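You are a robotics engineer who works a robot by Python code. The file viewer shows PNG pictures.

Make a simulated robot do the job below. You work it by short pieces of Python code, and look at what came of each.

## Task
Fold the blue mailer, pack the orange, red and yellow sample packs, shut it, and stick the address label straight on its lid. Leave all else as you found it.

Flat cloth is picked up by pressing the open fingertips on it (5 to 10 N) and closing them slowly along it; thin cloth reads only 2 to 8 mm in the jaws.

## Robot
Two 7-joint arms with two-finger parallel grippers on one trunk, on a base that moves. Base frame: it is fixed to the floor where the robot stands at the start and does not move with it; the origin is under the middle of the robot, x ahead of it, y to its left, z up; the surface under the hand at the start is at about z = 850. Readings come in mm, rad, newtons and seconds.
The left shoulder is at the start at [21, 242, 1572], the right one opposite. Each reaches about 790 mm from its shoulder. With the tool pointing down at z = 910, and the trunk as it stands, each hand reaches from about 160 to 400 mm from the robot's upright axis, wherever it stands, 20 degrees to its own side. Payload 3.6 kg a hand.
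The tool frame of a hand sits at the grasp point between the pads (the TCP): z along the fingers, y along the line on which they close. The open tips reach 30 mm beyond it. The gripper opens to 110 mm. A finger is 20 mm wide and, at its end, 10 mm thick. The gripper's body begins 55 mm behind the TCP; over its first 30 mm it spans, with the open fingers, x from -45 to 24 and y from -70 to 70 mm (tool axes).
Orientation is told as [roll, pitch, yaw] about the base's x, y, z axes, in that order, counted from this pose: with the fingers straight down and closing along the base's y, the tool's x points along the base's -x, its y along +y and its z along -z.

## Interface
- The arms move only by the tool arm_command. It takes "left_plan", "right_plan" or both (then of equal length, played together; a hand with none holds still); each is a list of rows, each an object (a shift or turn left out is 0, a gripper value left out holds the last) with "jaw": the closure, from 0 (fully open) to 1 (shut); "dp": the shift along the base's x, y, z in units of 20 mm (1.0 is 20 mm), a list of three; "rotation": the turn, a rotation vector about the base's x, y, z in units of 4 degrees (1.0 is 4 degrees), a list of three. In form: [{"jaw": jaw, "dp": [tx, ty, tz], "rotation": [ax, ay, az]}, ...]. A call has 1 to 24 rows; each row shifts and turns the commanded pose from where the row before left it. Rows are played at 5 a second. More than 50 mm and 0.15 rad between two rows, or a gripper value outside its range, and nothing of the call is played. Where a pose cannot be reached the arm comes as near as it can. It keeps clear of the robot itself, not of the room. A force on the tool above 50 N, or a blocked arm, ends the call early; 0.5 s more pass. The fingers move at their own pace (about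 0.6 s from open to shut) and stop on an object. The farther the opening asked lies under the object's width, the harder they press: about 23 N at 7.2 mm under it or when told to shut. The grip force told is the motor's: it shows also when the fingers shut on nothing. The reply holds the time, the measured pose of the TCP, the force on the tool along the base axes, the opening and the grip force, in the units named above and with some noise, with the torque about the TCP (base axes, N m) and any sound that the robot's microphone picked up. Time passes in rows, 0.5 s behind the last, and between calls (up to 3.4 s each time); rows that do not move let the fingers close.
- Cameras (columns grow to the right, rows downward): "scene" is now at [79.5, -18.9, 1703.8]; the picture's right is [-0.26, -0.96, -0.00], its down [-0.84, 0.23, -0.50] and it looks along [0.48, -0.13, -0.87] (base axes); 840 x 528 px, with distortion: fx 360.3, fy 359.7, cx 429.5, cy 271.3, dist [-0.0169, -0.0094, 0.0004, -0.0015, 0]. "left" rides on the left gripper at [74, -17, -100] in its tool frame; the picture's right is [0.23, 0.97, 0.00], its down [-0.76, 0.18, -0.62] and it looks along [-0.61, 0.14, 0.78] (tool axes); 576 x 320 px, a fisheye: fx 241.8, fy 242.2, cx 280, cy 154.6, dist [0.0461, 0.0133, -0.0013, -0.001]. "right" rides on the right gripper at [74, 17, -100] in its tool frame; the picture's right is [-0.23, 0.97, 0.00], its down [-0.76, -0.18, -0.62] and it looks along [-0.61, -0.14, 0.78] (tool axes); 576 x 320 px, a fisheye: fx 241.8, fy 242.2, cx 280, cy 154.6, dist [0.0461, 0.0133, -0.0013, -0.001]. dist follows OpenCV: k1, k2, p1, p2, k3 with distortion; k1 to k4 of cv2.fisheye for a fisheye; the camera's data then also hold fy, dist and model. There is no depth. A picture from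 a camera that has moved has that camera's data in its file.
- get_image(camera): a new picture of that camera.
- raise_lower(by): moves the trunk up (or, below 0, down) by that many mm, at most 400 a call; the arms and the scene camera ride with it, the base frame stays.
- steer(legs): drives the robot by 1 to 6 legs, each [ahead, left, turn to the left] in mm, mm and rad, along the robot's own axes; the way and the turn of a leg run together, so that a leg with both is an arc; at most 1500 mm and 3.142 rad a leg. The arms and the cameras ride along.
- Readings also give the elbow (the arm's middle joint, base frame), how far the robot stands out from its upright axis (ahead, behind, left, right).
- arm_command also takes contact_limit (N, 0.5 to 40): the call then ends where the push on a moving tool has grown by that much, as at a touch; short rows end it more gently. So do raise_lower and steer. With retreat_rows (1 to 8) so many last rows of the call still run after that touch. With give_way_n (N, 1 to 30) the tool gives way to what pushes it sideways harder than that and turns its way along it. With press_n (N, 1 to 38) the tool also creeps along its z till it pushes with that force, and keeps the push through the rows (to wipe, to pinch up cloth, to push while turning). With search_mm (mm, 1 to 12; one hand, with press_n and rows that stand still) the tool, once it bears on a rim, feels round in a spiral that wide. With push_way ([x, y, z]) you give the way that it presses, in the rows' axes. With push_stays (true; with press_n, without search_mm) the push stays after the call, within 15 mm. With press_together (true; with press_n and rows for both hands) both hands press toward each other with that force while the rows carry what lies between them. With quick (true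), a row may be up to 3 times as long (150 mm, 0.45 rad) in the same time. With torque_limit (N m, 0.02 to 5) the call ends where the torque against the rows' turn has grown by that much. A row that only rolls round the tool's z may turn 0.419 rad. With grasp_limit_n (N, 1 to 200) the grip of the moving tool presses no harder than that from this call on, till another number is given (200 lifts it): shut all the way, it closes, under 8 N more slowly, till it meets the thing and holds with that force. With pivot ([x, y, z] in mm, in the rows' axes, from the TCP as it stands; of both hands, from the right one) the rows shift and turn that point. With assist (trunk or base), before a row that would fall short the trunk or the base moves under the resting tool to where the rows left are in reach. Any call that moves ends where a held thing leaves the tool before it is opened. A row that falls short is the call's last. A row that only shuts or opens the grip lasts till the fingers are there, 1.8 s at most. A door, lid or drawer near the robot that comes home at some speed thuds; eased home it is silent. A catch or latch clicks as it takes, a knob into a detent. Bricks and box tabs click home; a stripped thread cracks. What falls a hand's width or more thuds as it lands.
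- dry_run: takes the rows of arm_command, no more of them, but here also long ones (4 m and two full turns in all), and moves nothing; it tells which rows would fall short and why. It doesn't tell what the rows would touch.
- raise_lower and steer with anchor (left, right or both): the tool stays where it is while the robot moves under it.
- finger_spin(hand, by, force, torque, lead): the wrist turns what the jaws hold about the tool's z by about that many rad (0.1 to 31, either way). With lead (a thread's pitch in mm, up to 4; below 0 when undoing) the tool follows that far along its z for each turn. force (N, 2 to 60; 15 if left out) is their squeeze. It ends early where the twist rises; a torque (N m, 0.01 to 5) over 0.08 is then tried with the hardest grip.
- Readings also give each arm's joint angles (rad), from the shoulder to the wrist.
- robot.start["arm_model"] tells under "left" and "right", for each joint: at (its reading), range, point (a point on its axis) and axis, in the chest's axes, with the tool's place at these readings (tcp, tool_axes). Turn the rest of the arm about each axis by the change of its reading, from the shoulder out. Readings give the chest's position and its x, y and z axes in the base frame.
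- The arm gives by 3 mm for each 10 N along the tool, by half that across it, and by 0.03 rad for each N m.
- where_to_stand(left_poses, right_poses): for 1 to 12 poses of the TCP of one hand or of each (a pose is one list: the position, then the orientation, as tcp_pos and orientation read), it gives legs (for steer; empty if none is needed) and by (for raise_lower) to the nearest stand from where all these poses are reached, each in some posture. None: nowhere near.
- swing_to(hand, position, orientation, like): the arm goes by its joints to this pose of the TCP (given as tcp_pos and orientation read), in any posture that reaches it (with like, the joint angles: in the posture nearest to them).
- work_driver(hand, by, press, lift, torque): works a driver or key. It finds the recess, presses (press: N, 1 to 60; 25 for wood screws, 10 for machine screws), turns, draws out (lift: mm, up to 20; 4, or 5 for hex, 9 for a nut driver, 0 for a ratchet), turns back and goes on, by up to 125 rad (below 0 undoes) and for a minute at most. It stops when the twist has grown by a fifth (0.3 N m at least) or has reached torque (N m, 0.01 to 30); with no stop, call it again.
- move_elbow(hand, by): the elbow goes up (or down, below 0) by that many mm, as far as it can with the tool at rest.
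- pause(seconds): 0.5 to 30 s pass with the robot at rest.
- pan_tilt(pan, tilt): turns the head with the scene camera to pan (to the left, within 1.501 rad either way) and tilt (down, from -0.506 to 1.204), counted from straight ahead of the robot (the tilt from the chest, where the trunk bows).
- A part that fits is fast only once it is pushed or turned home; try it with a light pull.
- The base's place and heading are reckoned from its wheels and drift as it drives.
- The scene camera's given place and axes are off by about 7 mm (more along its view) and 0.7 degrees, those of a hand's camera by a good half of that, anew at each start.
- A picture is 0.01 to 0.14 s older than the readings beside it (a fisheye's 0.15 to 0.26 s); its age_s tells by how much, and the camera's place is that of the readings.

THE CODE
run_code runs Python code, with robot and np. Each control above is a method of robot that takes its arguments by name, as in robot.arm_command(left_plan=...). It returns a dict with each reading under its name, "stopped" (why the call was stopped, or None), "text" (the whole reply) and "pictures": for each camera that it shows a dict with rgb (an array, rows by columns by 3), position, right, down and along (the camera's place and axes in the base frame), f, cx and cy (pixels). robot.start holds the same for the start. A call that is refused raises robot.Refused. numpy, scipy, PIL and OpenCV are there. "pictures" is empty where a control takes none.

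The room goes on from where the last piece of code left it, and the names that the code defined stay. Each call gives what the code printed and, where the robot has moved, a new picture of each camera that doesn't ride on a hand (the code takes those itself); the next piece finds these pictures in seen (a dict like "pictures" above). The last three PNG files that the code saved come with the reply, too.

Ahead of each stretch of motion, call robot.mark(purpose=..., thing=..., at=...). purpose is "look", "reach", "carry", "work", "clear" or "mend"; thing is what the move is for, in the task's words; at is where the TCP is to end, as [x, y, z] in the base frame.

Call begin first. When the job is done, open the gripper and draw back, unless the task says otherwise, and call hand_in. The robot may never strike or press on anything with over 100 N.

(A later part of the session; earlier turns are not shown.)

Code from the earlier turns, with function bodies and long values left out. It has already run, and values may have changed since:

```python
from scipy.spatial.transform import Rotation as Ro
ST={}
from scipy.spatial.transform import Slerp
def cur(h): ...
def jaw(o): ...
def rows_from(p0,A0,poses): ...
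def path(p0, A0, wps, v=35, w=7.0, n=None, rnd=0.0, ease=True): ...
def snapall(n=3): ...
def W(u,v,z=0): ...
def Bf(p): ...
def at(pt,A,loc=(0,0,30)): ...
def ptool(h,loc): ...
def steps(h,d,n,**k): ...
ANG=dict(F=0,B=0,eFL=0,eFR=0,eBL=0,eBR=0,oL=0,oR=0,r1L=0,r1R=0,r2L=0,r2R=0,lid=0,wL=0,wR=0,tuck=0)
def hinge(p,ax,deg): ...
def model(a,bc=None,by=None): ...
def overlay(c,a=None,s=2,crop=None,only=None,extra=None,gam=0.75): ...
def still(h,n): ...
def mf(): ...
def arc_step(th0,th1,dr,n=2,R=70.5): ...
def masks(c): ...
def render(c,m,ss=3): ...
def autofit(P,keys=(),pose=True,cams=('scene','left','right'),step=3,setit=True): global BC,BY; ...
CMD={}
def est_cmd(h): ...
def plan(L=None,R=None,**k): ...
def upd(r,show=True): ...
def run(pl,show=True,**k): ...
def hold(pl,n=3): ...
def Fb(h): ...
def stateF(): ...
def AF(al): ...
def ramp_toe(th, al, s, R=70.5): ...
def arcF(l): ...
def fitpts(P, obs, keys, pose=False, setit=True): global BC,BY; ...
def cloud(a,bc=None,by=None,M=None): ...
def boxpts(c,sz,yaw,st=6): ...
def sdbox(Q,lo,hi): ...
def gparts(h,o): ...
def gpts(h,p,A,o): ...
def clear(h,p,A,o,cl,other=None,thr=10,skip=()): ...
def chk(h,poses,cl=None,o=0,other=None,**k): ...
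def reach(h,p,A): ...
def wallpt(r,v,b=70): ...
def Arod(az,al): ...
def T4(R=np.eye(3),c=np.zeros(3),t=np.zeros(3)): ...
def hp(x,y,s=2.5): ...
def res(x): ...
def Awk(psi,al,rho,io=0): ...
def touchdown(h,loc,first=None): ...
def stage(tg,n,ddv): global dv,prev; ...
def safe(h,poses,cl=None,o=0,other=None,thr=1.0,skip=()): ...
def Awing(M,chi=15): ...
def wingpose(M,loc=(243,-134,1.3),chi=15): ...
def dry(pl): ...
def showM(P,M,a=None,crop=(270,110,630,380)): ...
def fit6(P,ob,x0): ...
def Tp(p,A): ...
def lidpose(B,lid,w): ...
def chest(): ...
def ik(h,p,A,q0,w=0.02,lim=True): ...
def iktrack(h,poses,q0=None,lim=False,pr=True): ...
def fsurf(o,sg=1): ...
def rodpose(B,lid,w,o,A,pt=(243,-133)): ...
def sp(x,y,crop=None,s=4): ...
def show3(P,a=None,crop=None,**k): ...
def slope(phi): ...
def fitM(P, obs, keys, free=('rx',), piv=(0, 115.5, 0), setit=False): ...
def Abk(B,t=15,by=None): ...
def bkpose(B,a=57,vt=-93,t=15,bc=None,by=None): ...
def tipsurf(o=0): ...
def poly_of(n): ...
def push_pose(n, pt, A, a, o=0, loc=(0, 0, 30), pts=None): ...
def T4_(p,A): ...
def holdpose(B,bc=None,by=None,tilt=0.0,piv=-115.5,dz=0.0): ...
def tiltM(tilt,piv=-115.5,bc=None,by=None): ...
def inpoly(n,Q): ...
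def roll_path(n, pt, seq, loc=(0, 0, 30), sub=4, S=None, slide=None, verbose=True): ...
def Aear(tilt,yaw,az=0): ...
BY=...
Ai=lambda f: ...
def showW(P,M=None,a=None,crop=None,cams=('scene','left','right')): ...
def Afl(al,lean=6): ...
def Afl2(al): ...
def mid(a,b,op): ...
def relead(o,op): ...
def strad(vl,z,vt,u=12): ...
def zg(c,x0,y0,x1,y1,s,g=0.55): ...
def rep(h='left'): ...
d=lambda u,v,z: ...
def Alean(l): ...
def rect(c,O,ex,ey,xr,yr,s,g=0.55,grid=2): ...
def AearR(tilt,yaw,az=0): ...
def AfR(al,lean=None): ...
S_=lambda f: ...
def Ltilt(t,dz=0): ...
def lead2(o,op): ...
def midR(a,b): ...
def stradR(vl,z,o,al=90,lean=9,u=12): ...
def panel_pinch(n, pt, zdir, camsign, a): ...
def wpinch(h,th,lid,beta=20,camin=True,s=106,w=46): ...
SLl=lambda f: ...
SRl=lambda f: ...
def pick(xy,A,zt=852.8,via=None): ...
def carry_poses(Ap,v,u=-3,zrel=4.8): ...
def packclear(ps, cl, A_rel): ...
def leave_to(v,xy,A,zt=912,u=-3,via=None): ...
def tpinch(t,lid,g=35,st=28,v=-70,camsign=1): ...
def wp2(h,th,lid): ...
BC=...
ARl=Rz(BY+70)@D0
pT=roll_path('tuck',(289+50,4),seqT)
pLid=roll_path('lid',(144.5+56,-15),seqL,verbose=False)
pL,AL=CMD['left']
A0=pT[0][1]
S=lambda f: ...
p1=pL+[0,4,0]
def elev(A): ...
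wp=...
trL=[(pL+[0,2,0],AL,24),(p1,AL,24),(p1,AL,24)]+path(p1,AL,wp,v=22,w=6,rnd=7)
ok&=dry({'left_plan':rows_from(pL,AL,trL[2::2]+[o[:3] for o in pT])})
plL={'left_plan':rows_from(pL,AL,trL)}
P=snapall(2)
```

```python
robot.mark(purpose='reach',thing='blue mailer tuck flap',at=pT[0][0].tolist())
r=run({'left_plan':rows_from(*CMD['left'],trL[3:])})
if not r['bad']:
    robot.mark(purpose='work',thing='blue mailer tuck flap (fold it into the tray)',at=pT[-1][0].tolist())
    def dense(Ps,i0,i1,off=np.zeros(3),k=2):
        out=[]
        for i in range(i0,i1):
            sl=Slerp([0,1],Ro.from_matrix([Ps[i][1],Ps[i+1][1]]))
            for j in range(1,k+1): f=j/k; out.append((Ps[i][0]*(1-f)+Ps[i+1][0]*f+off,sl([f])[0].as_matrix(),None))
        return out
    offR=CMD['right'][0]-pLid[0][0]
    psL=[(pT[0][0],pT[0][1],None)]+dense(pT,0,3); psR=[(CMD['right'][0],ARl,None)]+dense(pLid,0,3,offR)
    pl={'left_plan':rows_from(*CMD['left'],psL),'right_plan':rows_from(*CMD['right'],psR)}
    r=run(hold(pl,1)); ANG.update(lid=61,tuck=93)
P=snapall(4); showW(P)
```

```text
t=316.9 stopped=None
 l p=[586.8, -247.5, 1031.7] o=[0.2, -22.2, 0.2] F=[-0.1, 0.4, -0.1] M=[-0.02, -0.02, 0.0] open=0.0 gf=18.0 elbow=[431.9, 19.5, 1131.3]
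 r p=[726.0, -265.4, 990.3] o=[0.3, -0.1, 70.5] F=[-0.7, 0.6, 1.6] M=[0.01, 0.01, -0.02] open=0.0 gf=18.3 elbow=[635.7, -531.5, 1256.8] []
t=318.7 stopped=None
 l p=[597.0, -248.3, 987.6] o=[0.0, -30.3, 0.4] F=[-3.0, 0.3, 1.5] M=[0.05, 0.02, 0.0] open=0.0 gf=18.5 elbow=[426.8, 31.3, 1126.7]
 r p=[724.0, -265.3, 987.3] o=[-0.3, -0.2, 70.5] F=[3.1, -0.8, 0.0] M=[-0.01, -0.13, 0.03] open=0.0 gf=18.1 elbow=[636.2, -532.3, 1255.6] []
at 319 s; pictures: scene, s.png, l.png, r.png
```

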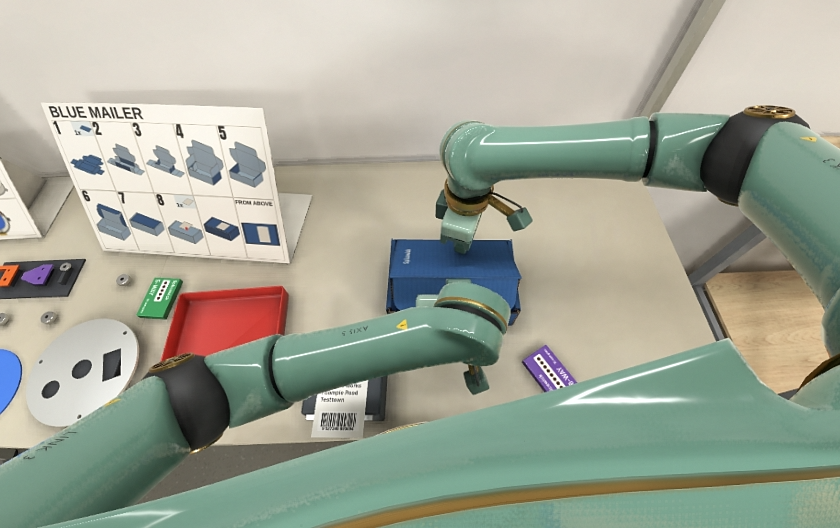

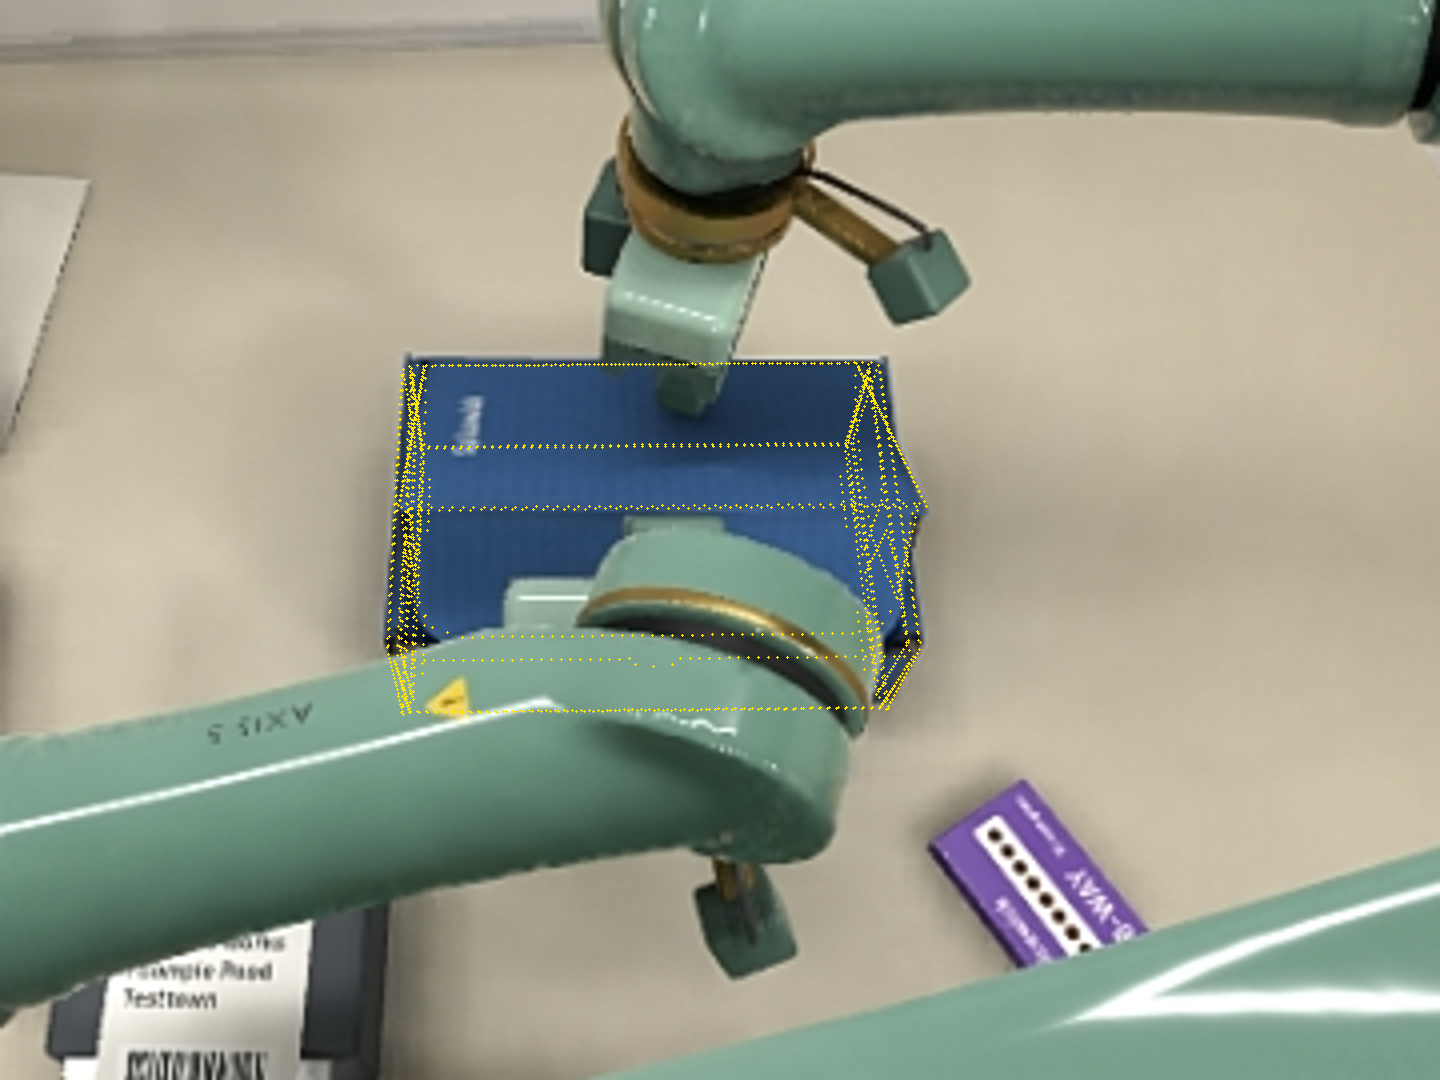

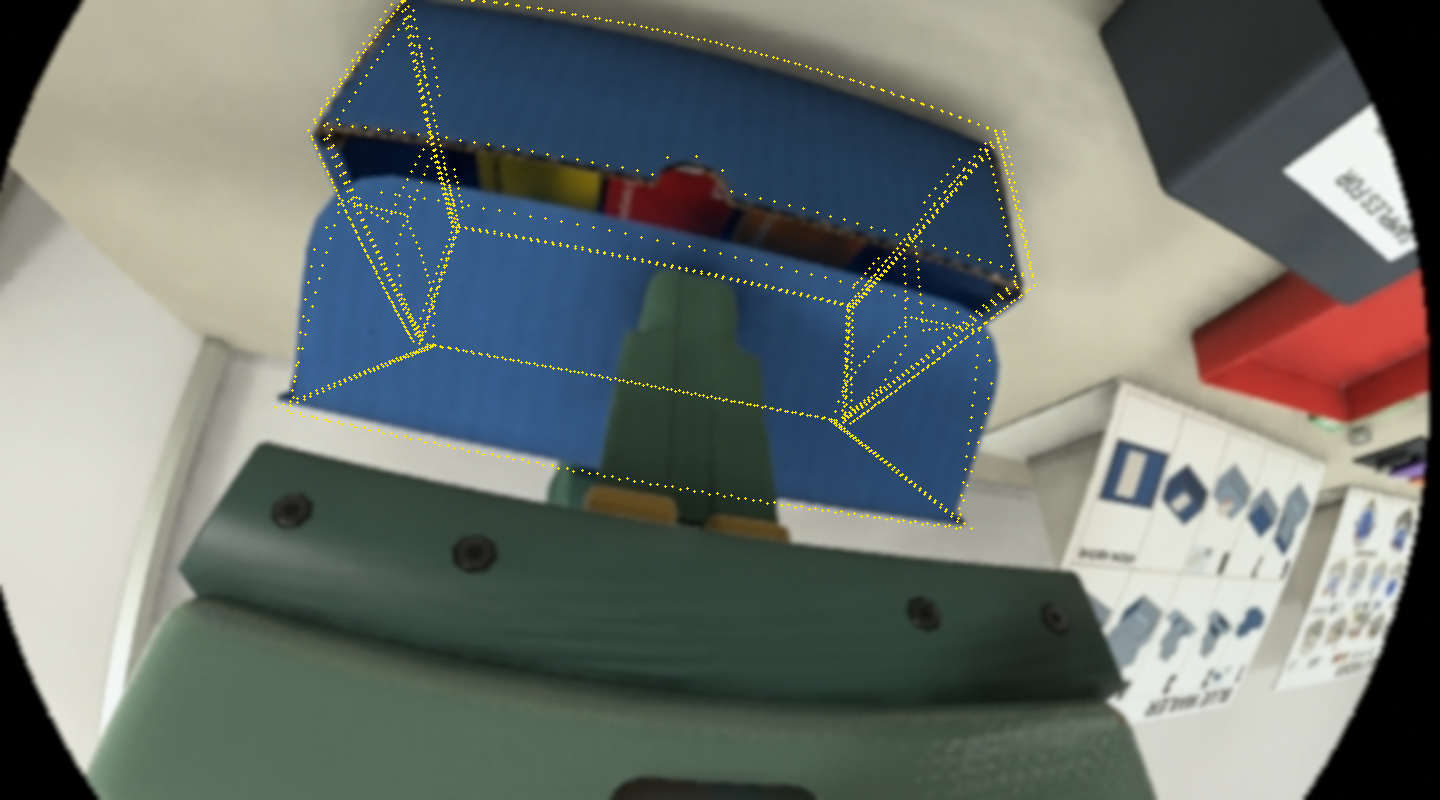

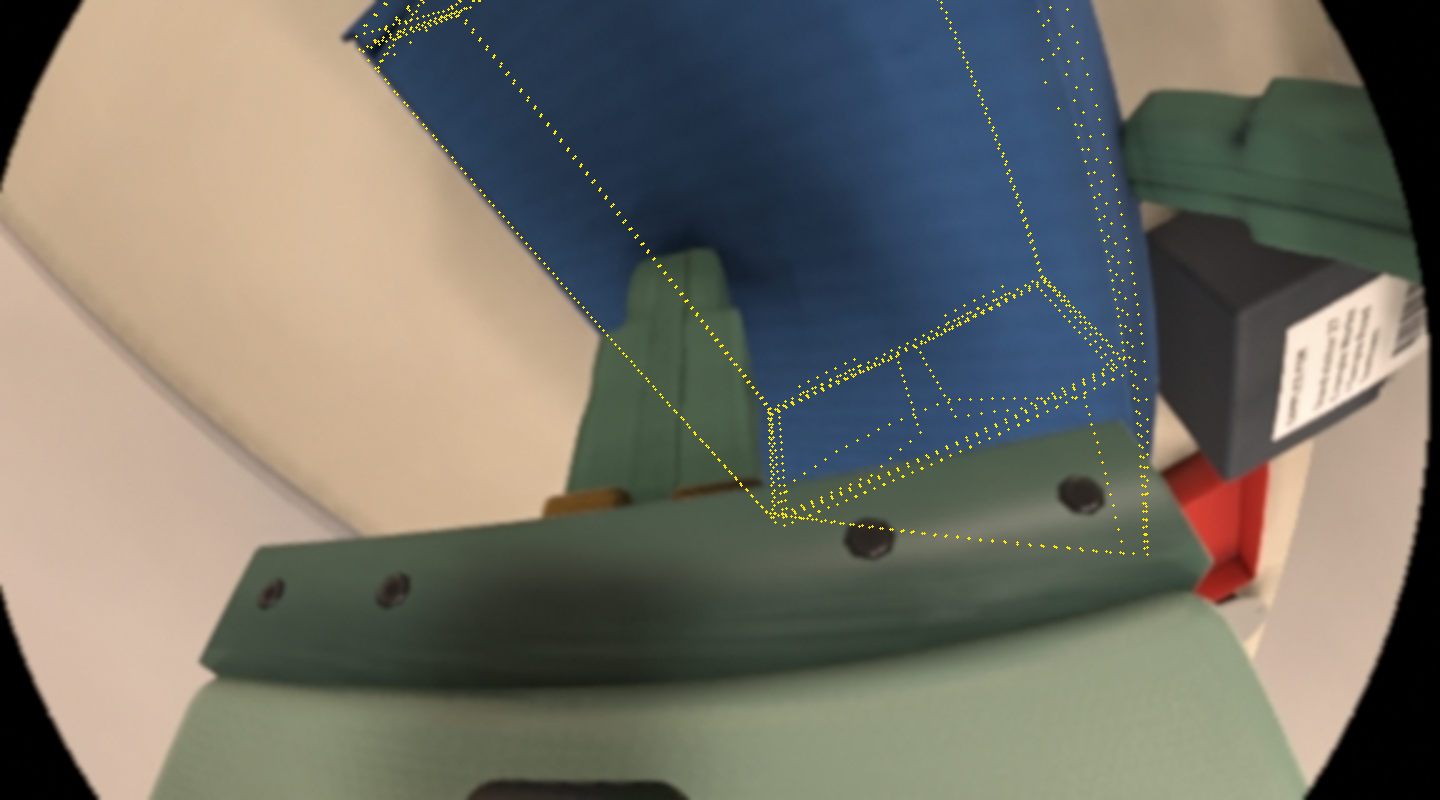

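```python
obs=[('left',hp(320,130),'F',(-144.5,-112)),('left',hp(1013,283),'F',(-144.5,112)),('left',hp(690,164),'F',(-134,0)),('left',hp(412,4),'base',(-74,-115.5)),('left',hp(992,146),'base',(-74,115.5)),('left',hp(720,58),'base',(-74,-115.5),(-74,115.5)),
('left',hp(281,398),'lid',(289,-105)),('left',hp(965,521),'lid',(289,105)),('left',hp(480,186),'tuck',(353,-82),(353,82)),('left',hp(690,232),'tuck',(353,-82),(353,82)),('left',hp(900,286),'tuck',(353,-82),(353,82)),
('scene',sp(408,355),'oL',(74.5,187)),('scene',sp(885,358),'oR',(74.5,-187)),('scene',sp(923,513),'lid',(289,-105)),('scene',sp(399,510),'lid',(289,105)),('scene',sp(388,642),'oL',(-74.5,187)),('scene',sp(922,643),'oR',(-74.5,-187)),('right',hp(345,37),'oR',(74.5,-187))]
a,M=fitM(P,obs,['lid','tuck','F'],free=('tu','tv','rz','ry'),piv=(74,0,0))
model(a); Mi=np.linalg.inv(M)
print('tuck tip',Bf((model.TM['tuck']@[353,0,0,1])[:3]).round(1),'wall top in',Bf((model.TM['F']@[-144.5,30,2.7,1])[:3]).round(1))
print('L corner on tuck',(np.linalg.inv(M@model.TM['tuck'])@np.r_[ptool('left',(-10,0,30)),1]).round(1),'R corner on lid',(np.linalg.inv(M@model.TM['lid'])@np.r_[ptool('right',(10,10,30)),1]).round(1))
showW(P,M,a,cams=('left',))
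```

```text
fit {'tu': 6.5, 'tv': -2.2, 'rz': -0.9, 'ry': -0.8} {'lid': 62.6, 'tuck': 82.9, 'F': 88.6} [ 1.4 -0.4  1.1  0.3  1.2  1.  -3.  -2.  -0.  -1.3  1.5  0.2 -1.8 -1.
 -2.1 -2.1 -0.4  0.2 -0.3  0.5 -0.5  0.3  0.4 -0.8  0.3 -0.7 -0.  -0.2
 -0.7  0.1 -1.5  0.2]
tuck tip [-87.4   0.   95.7] wall top in [-74.9  30.   72.4]
L corner on tuck [324.7   3.7  -0.7   1. ] R corner on lid [212.3 -18.9   0.5   1. ]
at 319 s; pictures: l.png
```

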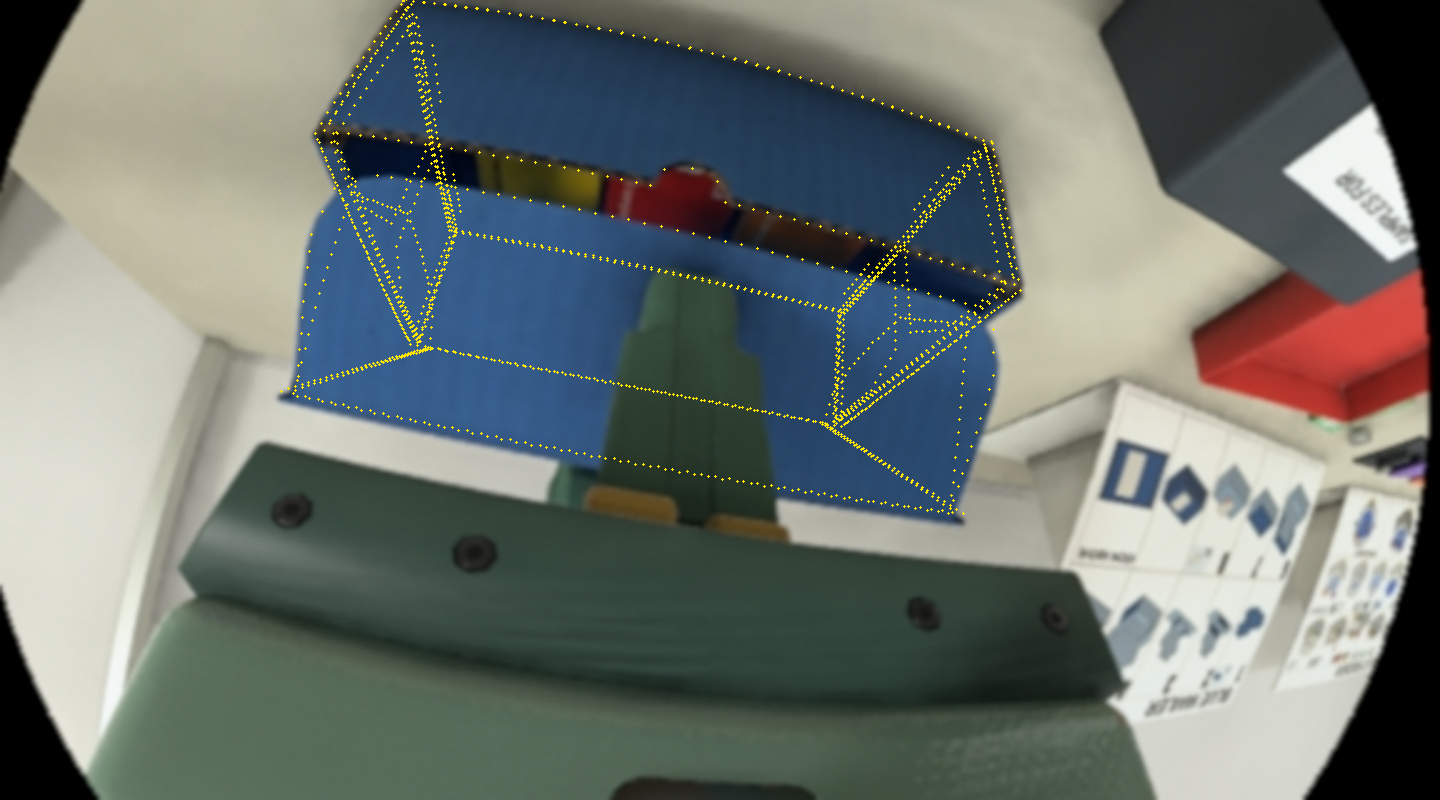

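```python
c0=(M@np.r_[BC,1])[:3]; BC=np.array([c0[0],c0[1],850.3]); BY=BY-0.9; ANG.update(a)
fitpts(P,obs,['lid','tuck','F'],pose=True)
model(ANG); q=(np.linalg.inv(model.TM['tuck'])@np.r_[ptool('left',(-10,0,30)),1]); print(q.round(1))
l0=ANG['lid']; AL=CMD['left'][1]
def Lpose(l,t,qs,A,dn=0):
    model(dict(ANG,lid=l,tuck=t)); return at((model.TM['tuck']@[qs,q[1],q[2]+dn,1])[:3],A,(-10,0,30))
p0=Lpose(l0,ANG['tuck'],q[0],AL); offL=CMD['left'][0]-p0; print(offL.round(1))
ps=[(Lpose(l0,t,q[0]-dq,AL,dn)+offL,AL,None) for t,dq,dn in[(89,0.7,0.3),(95,1.2,0.6),(101,1.6,0.8),(106,1.8,1)]]
pl={'left_plan':rows_from(*CMD['left'],ps)}; print([np.round(np.array(r_['dp'])*20,1).tolist() for r_ in pl['left_plan']])
if dry(pl):
    r=run(hold(pl,2)); ANG.update(tuck=106)
    P=snapall(4); showW(P,cams=('left','right'))
```

```text
fit [ 692.1 -252.2  850.3] -0.45 {'lid': 63.4, 'tuck': 83.0, 'F': 87.3} [-0.3  0.1  2.8  1.5  1.5  1.8 -4.  -1.7  1.  -0.5  1.1  0.2 -1.8 -0.9
 -2.  -2.1 -0.4  0.2 -0.3  0.5 -0.5  0.4  0.4 -0.8  0.2 -0.7 -0.2 -0.7
 -0.5 -0.3 -1.3  0.2]
[324.7   3.5  -0.6   1. ]
[ 0.1  0.4 -1.6]
[[3.6, -0.0, -1.9], [3.6, -0.0, -1.6], [3.6, -0.0, -1.2], [3.1, -0.0, -0.8]]
4 rows: every row is in reach
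t=320.0 stopped=None
 l p=[609.5, -248.1, 981.2] o=[0.0, -30.0, 0.3] F=[-4.62, 0.29, 0.46] M=[0.03, 0.09, 0.05] open=0.0 gf=17.9 elbow=[434.3, 29.1, 1130.8]
 r p=[723.7, -265.9, 987.6] o=[-0.3, -0.1, 70.5] F=[3.59, -0.1, 1.62] M=[-0.04, -0.07, 0.03] open=0.0 gf=17.6 elbow=[636.2, -532.3, 1255.6] []
at 320 s; pictures: scene, l.png, r.png
```

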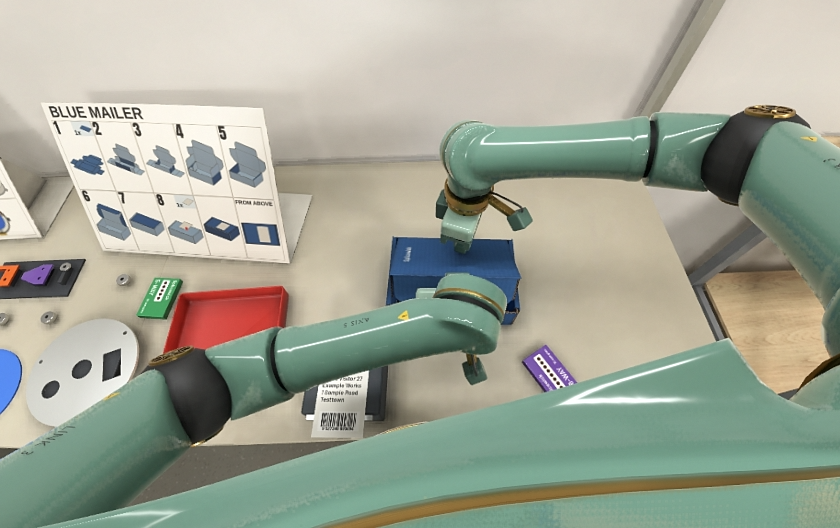

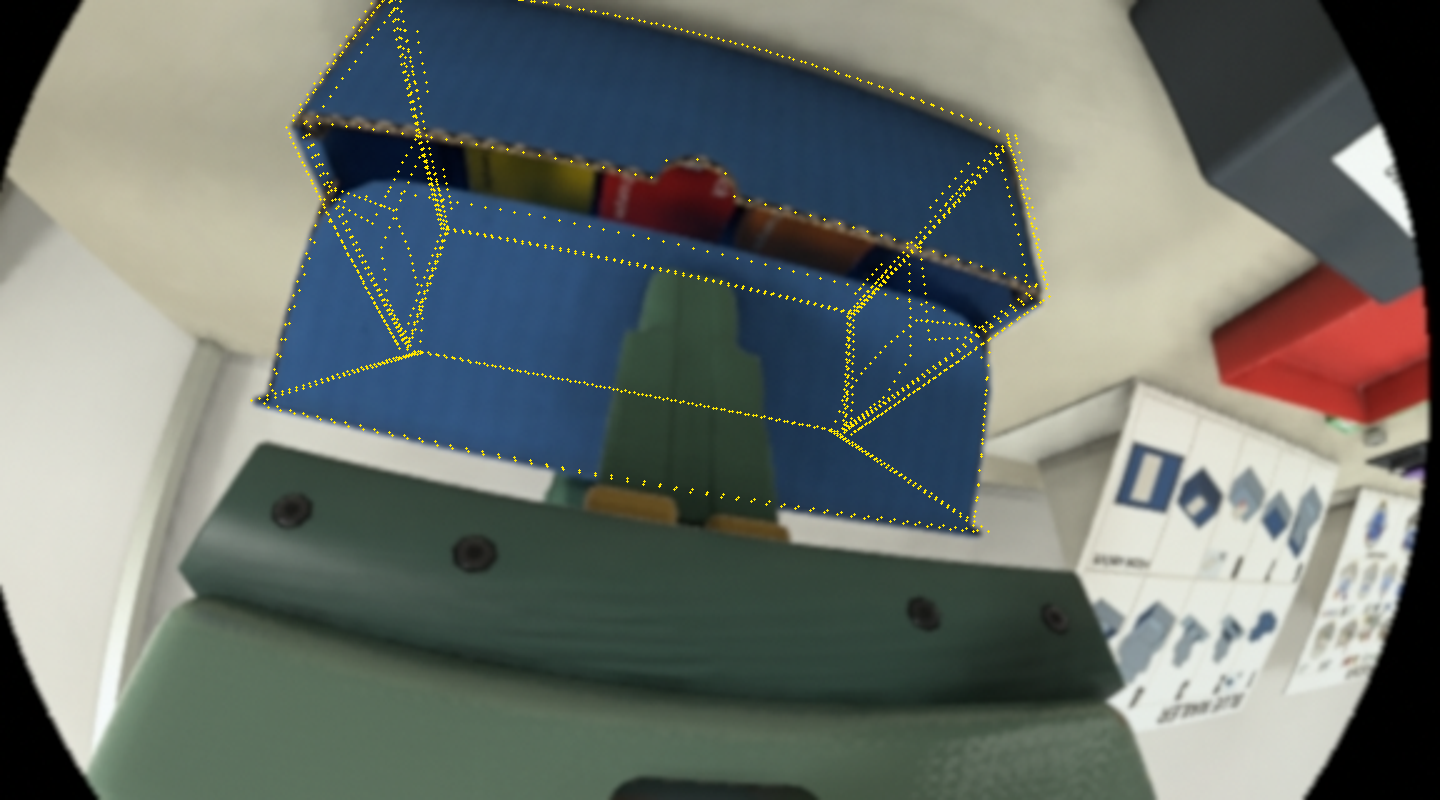

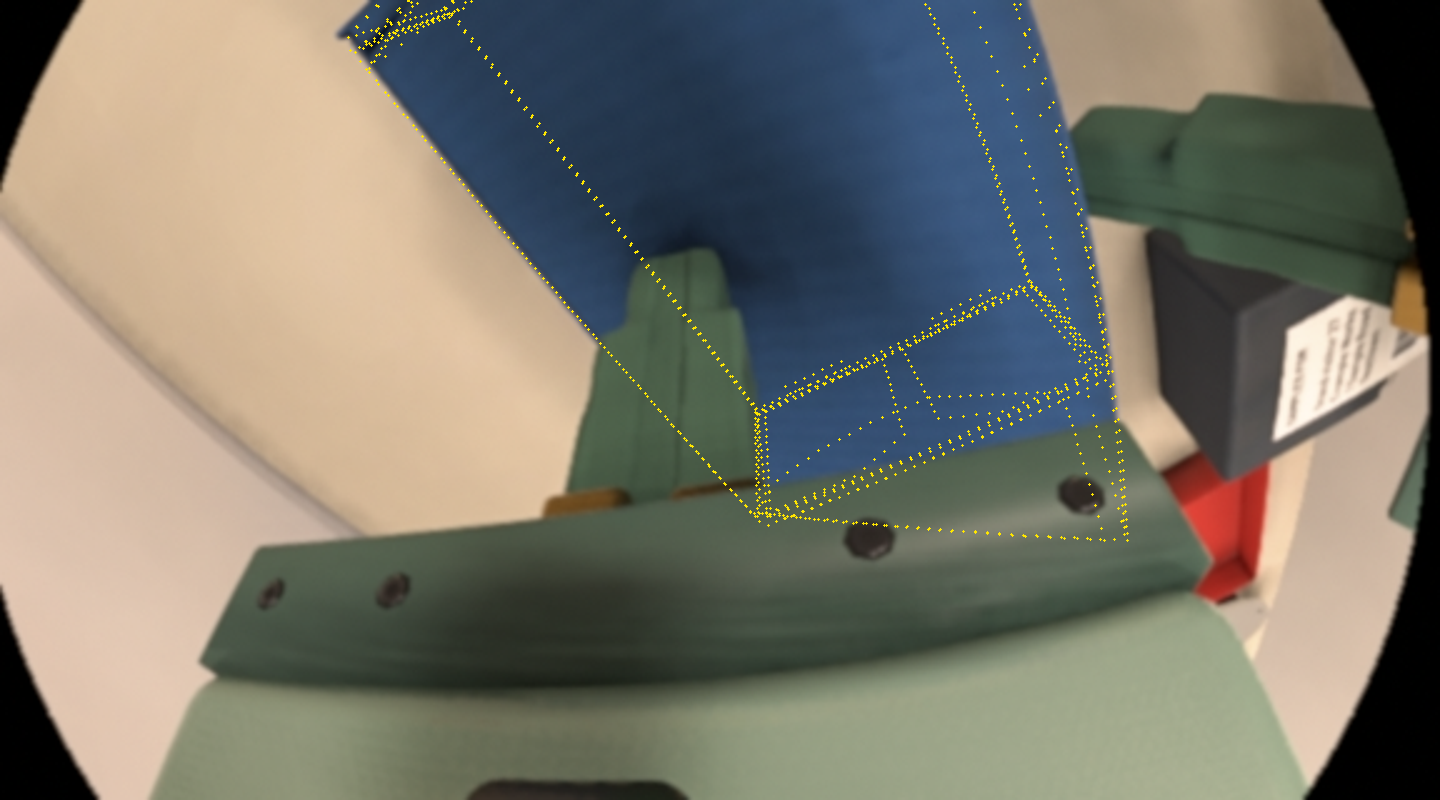

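```python
obs=[('left',hp(300,122),'F',(-144.5,-112)),('left',hp(1033,293),'F',(-144.5,112)),('left',hp(697,160),'F',(-134,0)),('left',hp(1008,146),'base',(-74,115.5)),('left',hp(720,46),'base',(-74,-115.5),(-74,115.5)),
('left',hp(254,400),'lid',(289,-105)),('left',hp(982,533),'lid',(289,105)),('left',hp(470,188),'tuck',(353,-82),(353,82)),('left',hp(690,235),'tuck',(353,-82),(353,82)),('left',hp(880,281),'tuck',(353,-82),(353,82)),
('right',hp(339,35),'oR',(74.5,-187)),('right',hp(1030,0),'tuck',(353,-82),(353,82)),('right',hp(1070,133),'tuck',(353,-82),(353,82)),('right',hp(1115,400),'lid',(289,-105),(289,105))]
obs=obs[:11]+obs[13:]
ANG['tuck']=100
fitpts(P,obs,['lid','tuck','F'],pose=True)
model(ANG)
print('tuck tip',Bf((model.TM['tuck']@[353,0,0,1])[:3]).round(1),'wall top in',Bf((model.TM['F']@[-144.5,30,2.7,1])[:3]).round(1))
print('L corner on tuck',(np.linalg.inv(model.TM['tuck'])@np.r_[ptool('left',(-10,0,30)),1]).round(1),'R corner on lid',(np.linalg.inv(model.TM['lid'])@np.r_[ptool('right',(10,10,30)),1]).round(1))
showW(P,cams=('left',)); zg(P['left'],100,30,220,120,9).save('s.png'); zg(P['left'],330,80,450,170,9).save('r.png')
```

```text
fit [ 694.  -253.   850.3] -1.04 {'lid': 63.9, 'tuck': 95.8, 'F': 88.3} [-1.9  0.7  2.4  0.3 -0.4  2.   1.2 -1.5  1.3 -0.7  0.1 -0.  -0.6 -0.4
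  0.6 -0.2  1.  -0.6 -3.2]
tuck tip [-75.7  -0.   84.6] wall top in [-75.2  30.   72.4]
L corner on tuck [323.9   3.9   3.5   1. ] R corner on lid [214.1 -18.7   0.7   1. ]
at 320 s; pictures: l.png, s.png, r.png
```

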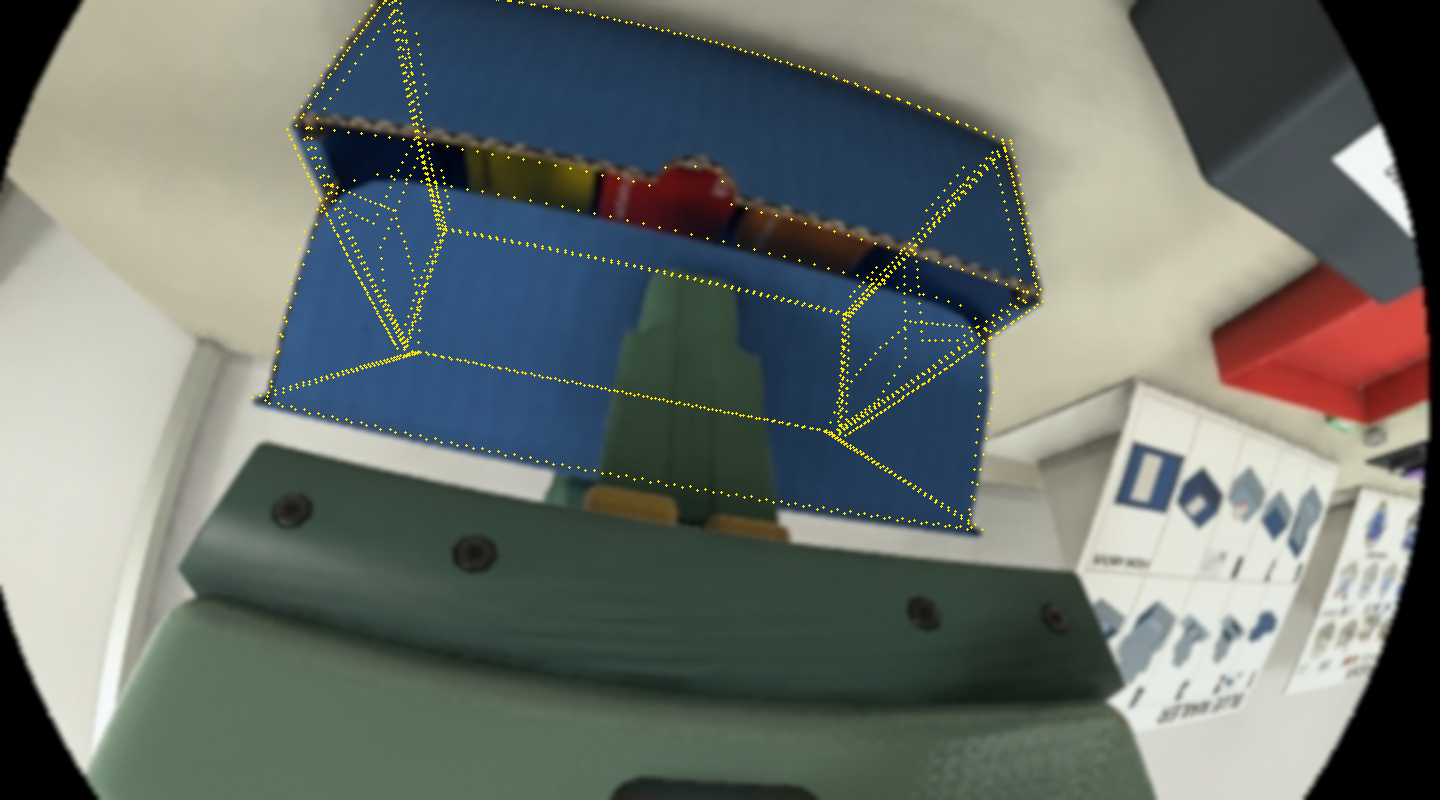

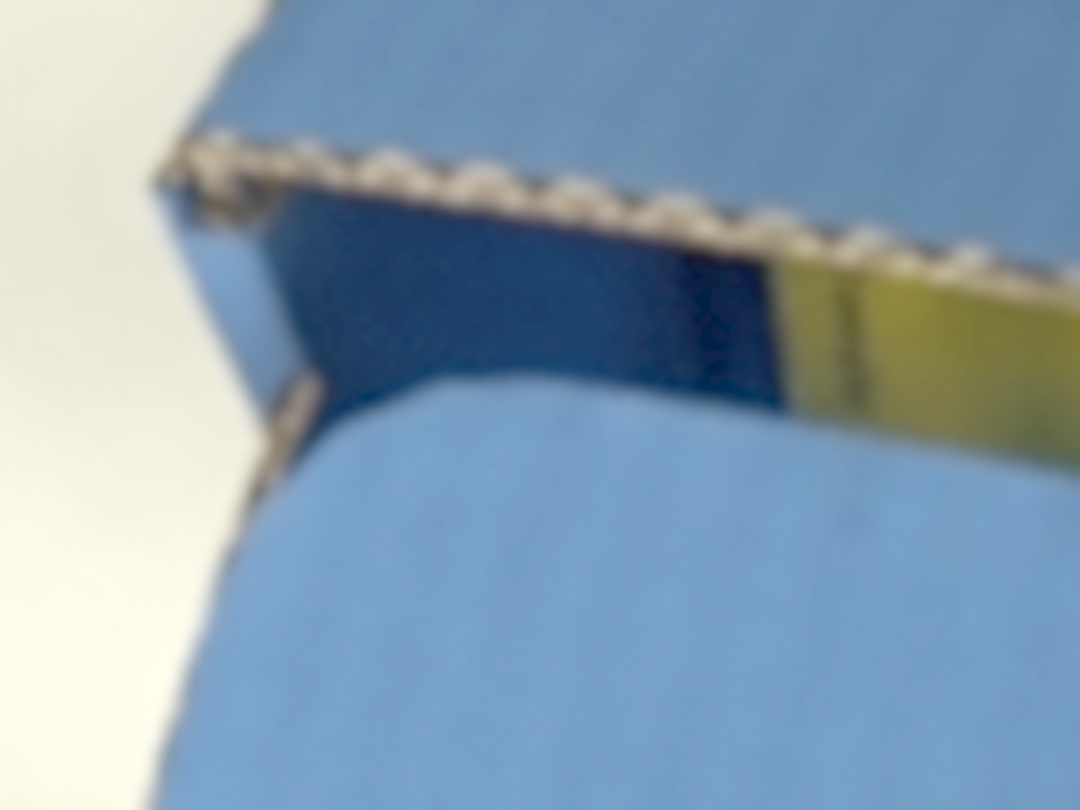

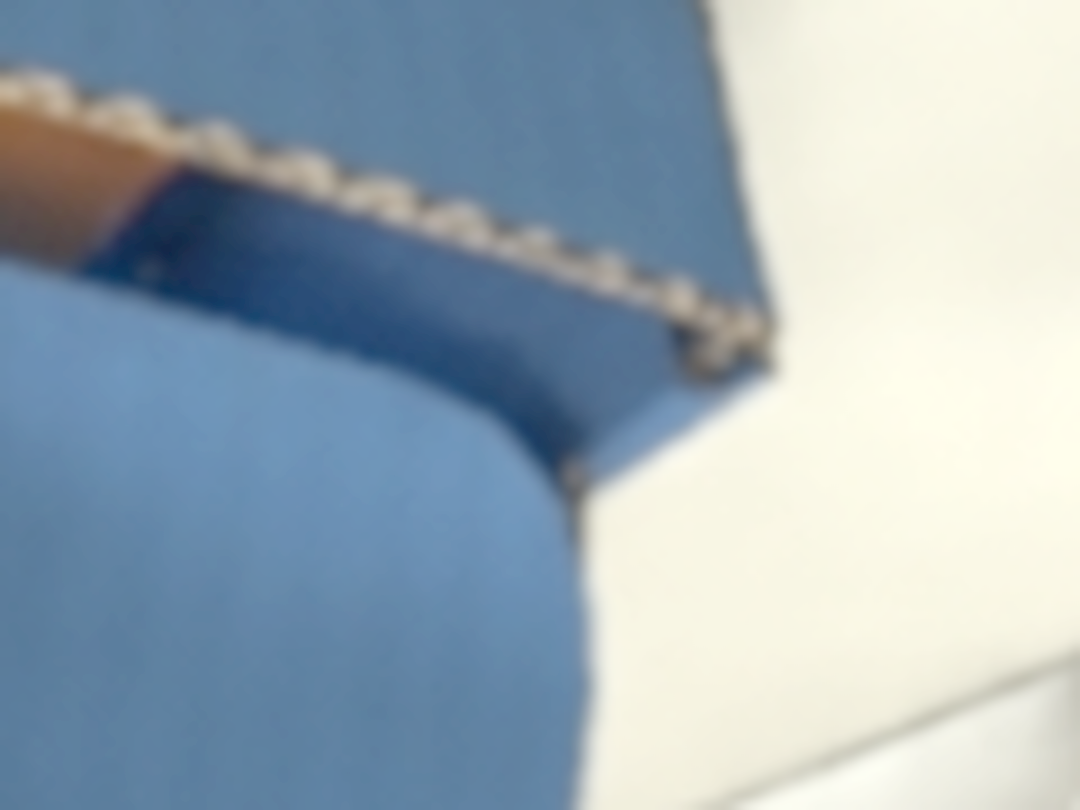

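```python
ANG['tuck']=101.5; model(ANG)
q=(np.linalg.inv(model.TM['tuck'])@np.r_[ptool('left',(-10,0,30)),1]); qR=(np.linalg.inv(model.TM['lid'])@np.r_[ptool('right',(10,10,30)),1]); print(q.round(1),qR.round(1))
l0=ANG['lid']; AL=CMD['left'][1]; AR=CMD['right'][1]
def Rpose(l,A):
    model(dict(ANG,lid=l)); return at((model.TM['lid']@qR)[:3],A,(10,10,30))
offL=CMD['left'][0]-Lpose(l0,101.5,q[0],AL); offR=CMD['right'][0]-Rpose(l0,AR)
st=[(64.5,104),(66.5,105),(68.7,105),(71,104),(73,103)]
psL=[(Lpose(l,t,q[0]-0.3*i,AL)+offL,AL,None) for i,(l,t) in enumerate(st)]; psR=[(Rpose(l,AR)+offR,AR,None) for l,t in st]
pl={'left_plan':rows_from(*CMD['left'],psL),'right_plan':rows_from(*CMD['right'],psR)}
if dry(pl):
    r=run(hold(pl,2)); ANG.update(lid=73,tuck=103)
    P=snapall(4); showW(P,cams=('left','right'))
```

```text
[323.9   3.9  -0.    1. ] [214.1 -18.7   0.7   1. ]
5 rows: every row is in reach
t=321.6 stopped=None
 l p=[607.3, -249.0, 959.7] o=[-0.1, -30.0, 0.3] F=[-3.46, 0.18, -0.02] M=[0.02, 0.11, -0.01] open=0.0 gf=18.0 elbow=[430.4, 30.3, 1131.1]
 r p=[718.6, -266.3, 977.5] o=[-0.3, -0.1, 70.5] F=[3.09, 0.18, 4.28] M=[-0.06, -0.04, 0.02] open=0.0 gf=18.0 elbow=[631.6, -529.1, 1253.0] []
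at 322 s; pictures: scene, l.png, r.png
```

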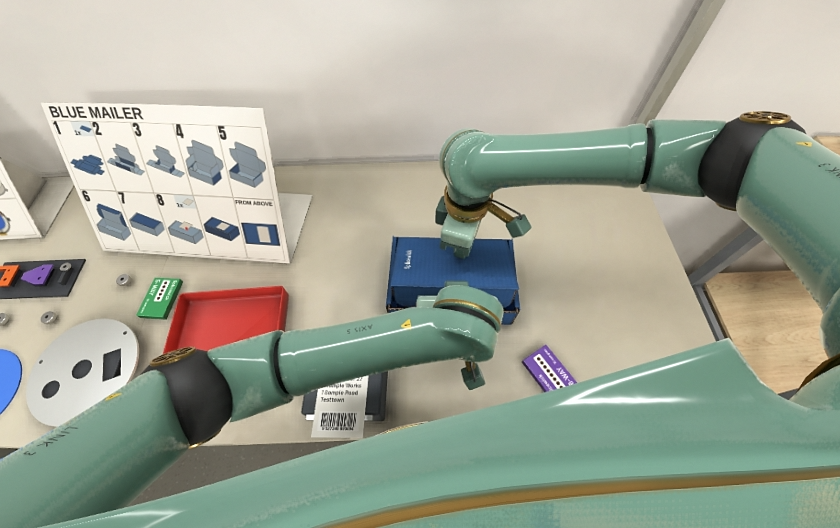

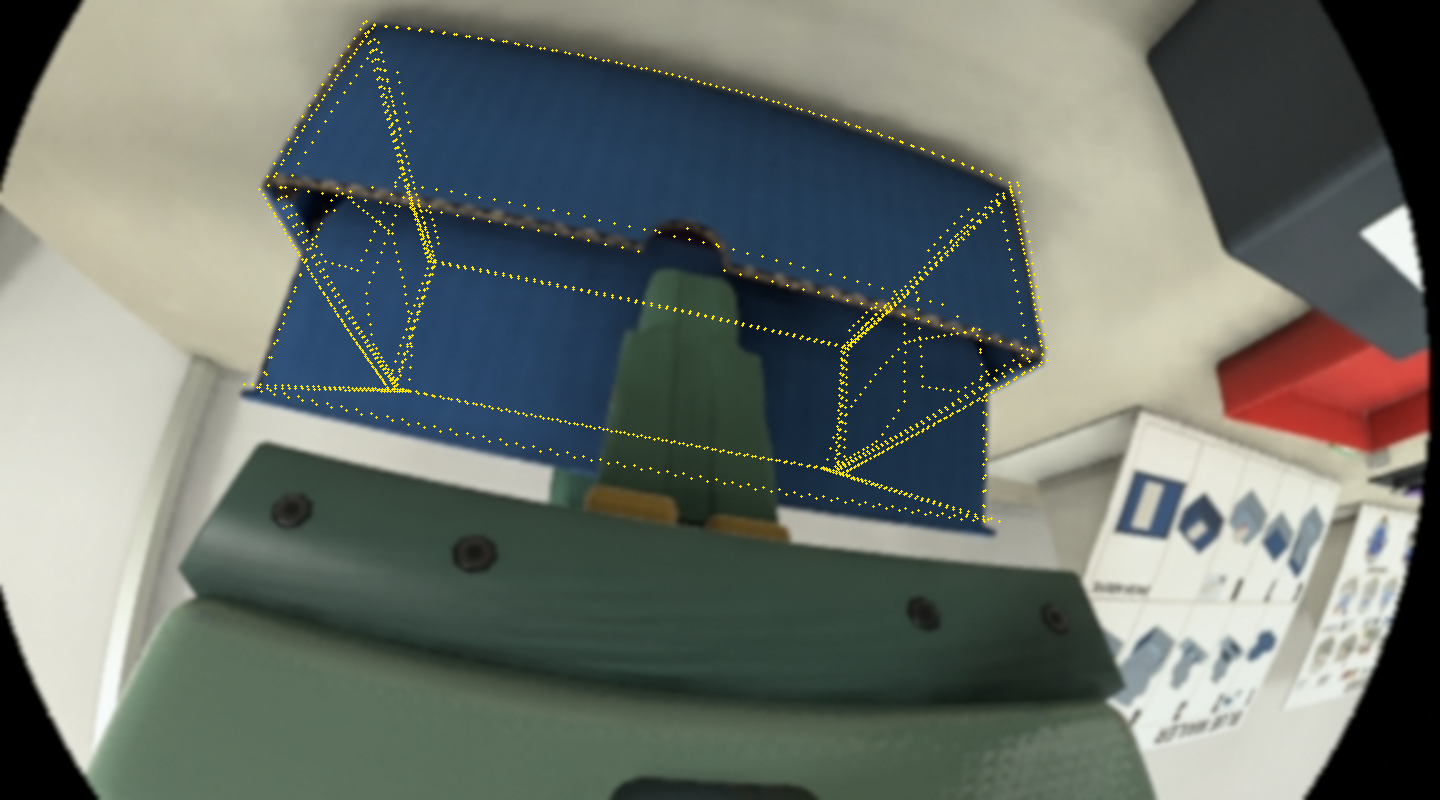

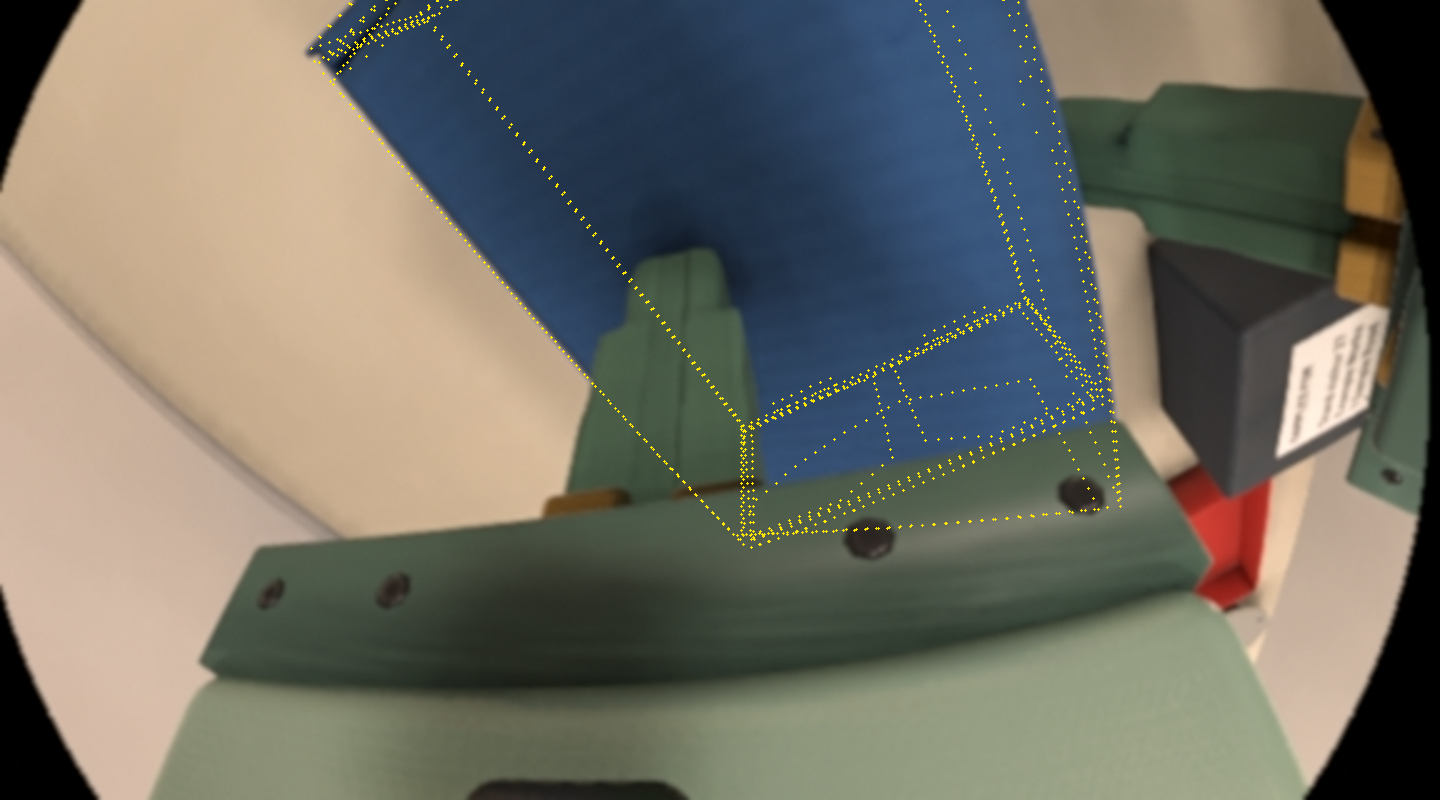

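```python
pL=CMD['left'][0]
ls=[75,77.5,80.5,84,87.5,90.5,93]
psR=[(Rpose(l,AR)+offR,AR,None) for l in ls]
psL=[(pL+np.array(x,float),AL,None) for x in[(-2,0,-2.5),(-8,0,-1),(-16,0,5),(-22,0,12),(-25,0,16),(-25,0,16),(-25,0,16)]]
pl={'left_plan':rows_from(*CMD['left'],psL),'right_plan':rows_from(*CMD['right'],psR)}
if dry(pl):
    robot.mark(purpose='work',thing='blue mailer lid (press shut)',at=psR[-1][0].tolist())
    r=run(hold(pl,2)); ANG.update(lid=93,tuck=88)
    print(Bf(ptool('right',(0,0,30))).round(1))
    P=snapall(4); showW(P)
```

```text
7 rows: every row is in reach
t=323.5 stopped=None
 l p=[582.5, -247.4, 976.6] o=[0.1, -30.1, 0.5] F=[-0.24, 0.02, -0.02] M=[-0.02, 0.02, -0.01] open=0.0 gf=18.4 elbow=[420.2, 33.1, 1121.2]
 r p=[714.0, -265.8, 954.7] o=[-0.2, -0.2, 70.4] F=[0.98, 0.17, 4.41] M=[-0.01, -0.01, 0.02] open=0.0 gf=17.7 elbow=[626.9, -525.9, 1238.9] []
[ 20.3 -12.4  74.4]
at 324 s; pictures: scene, s.png, l.png, r.png
```

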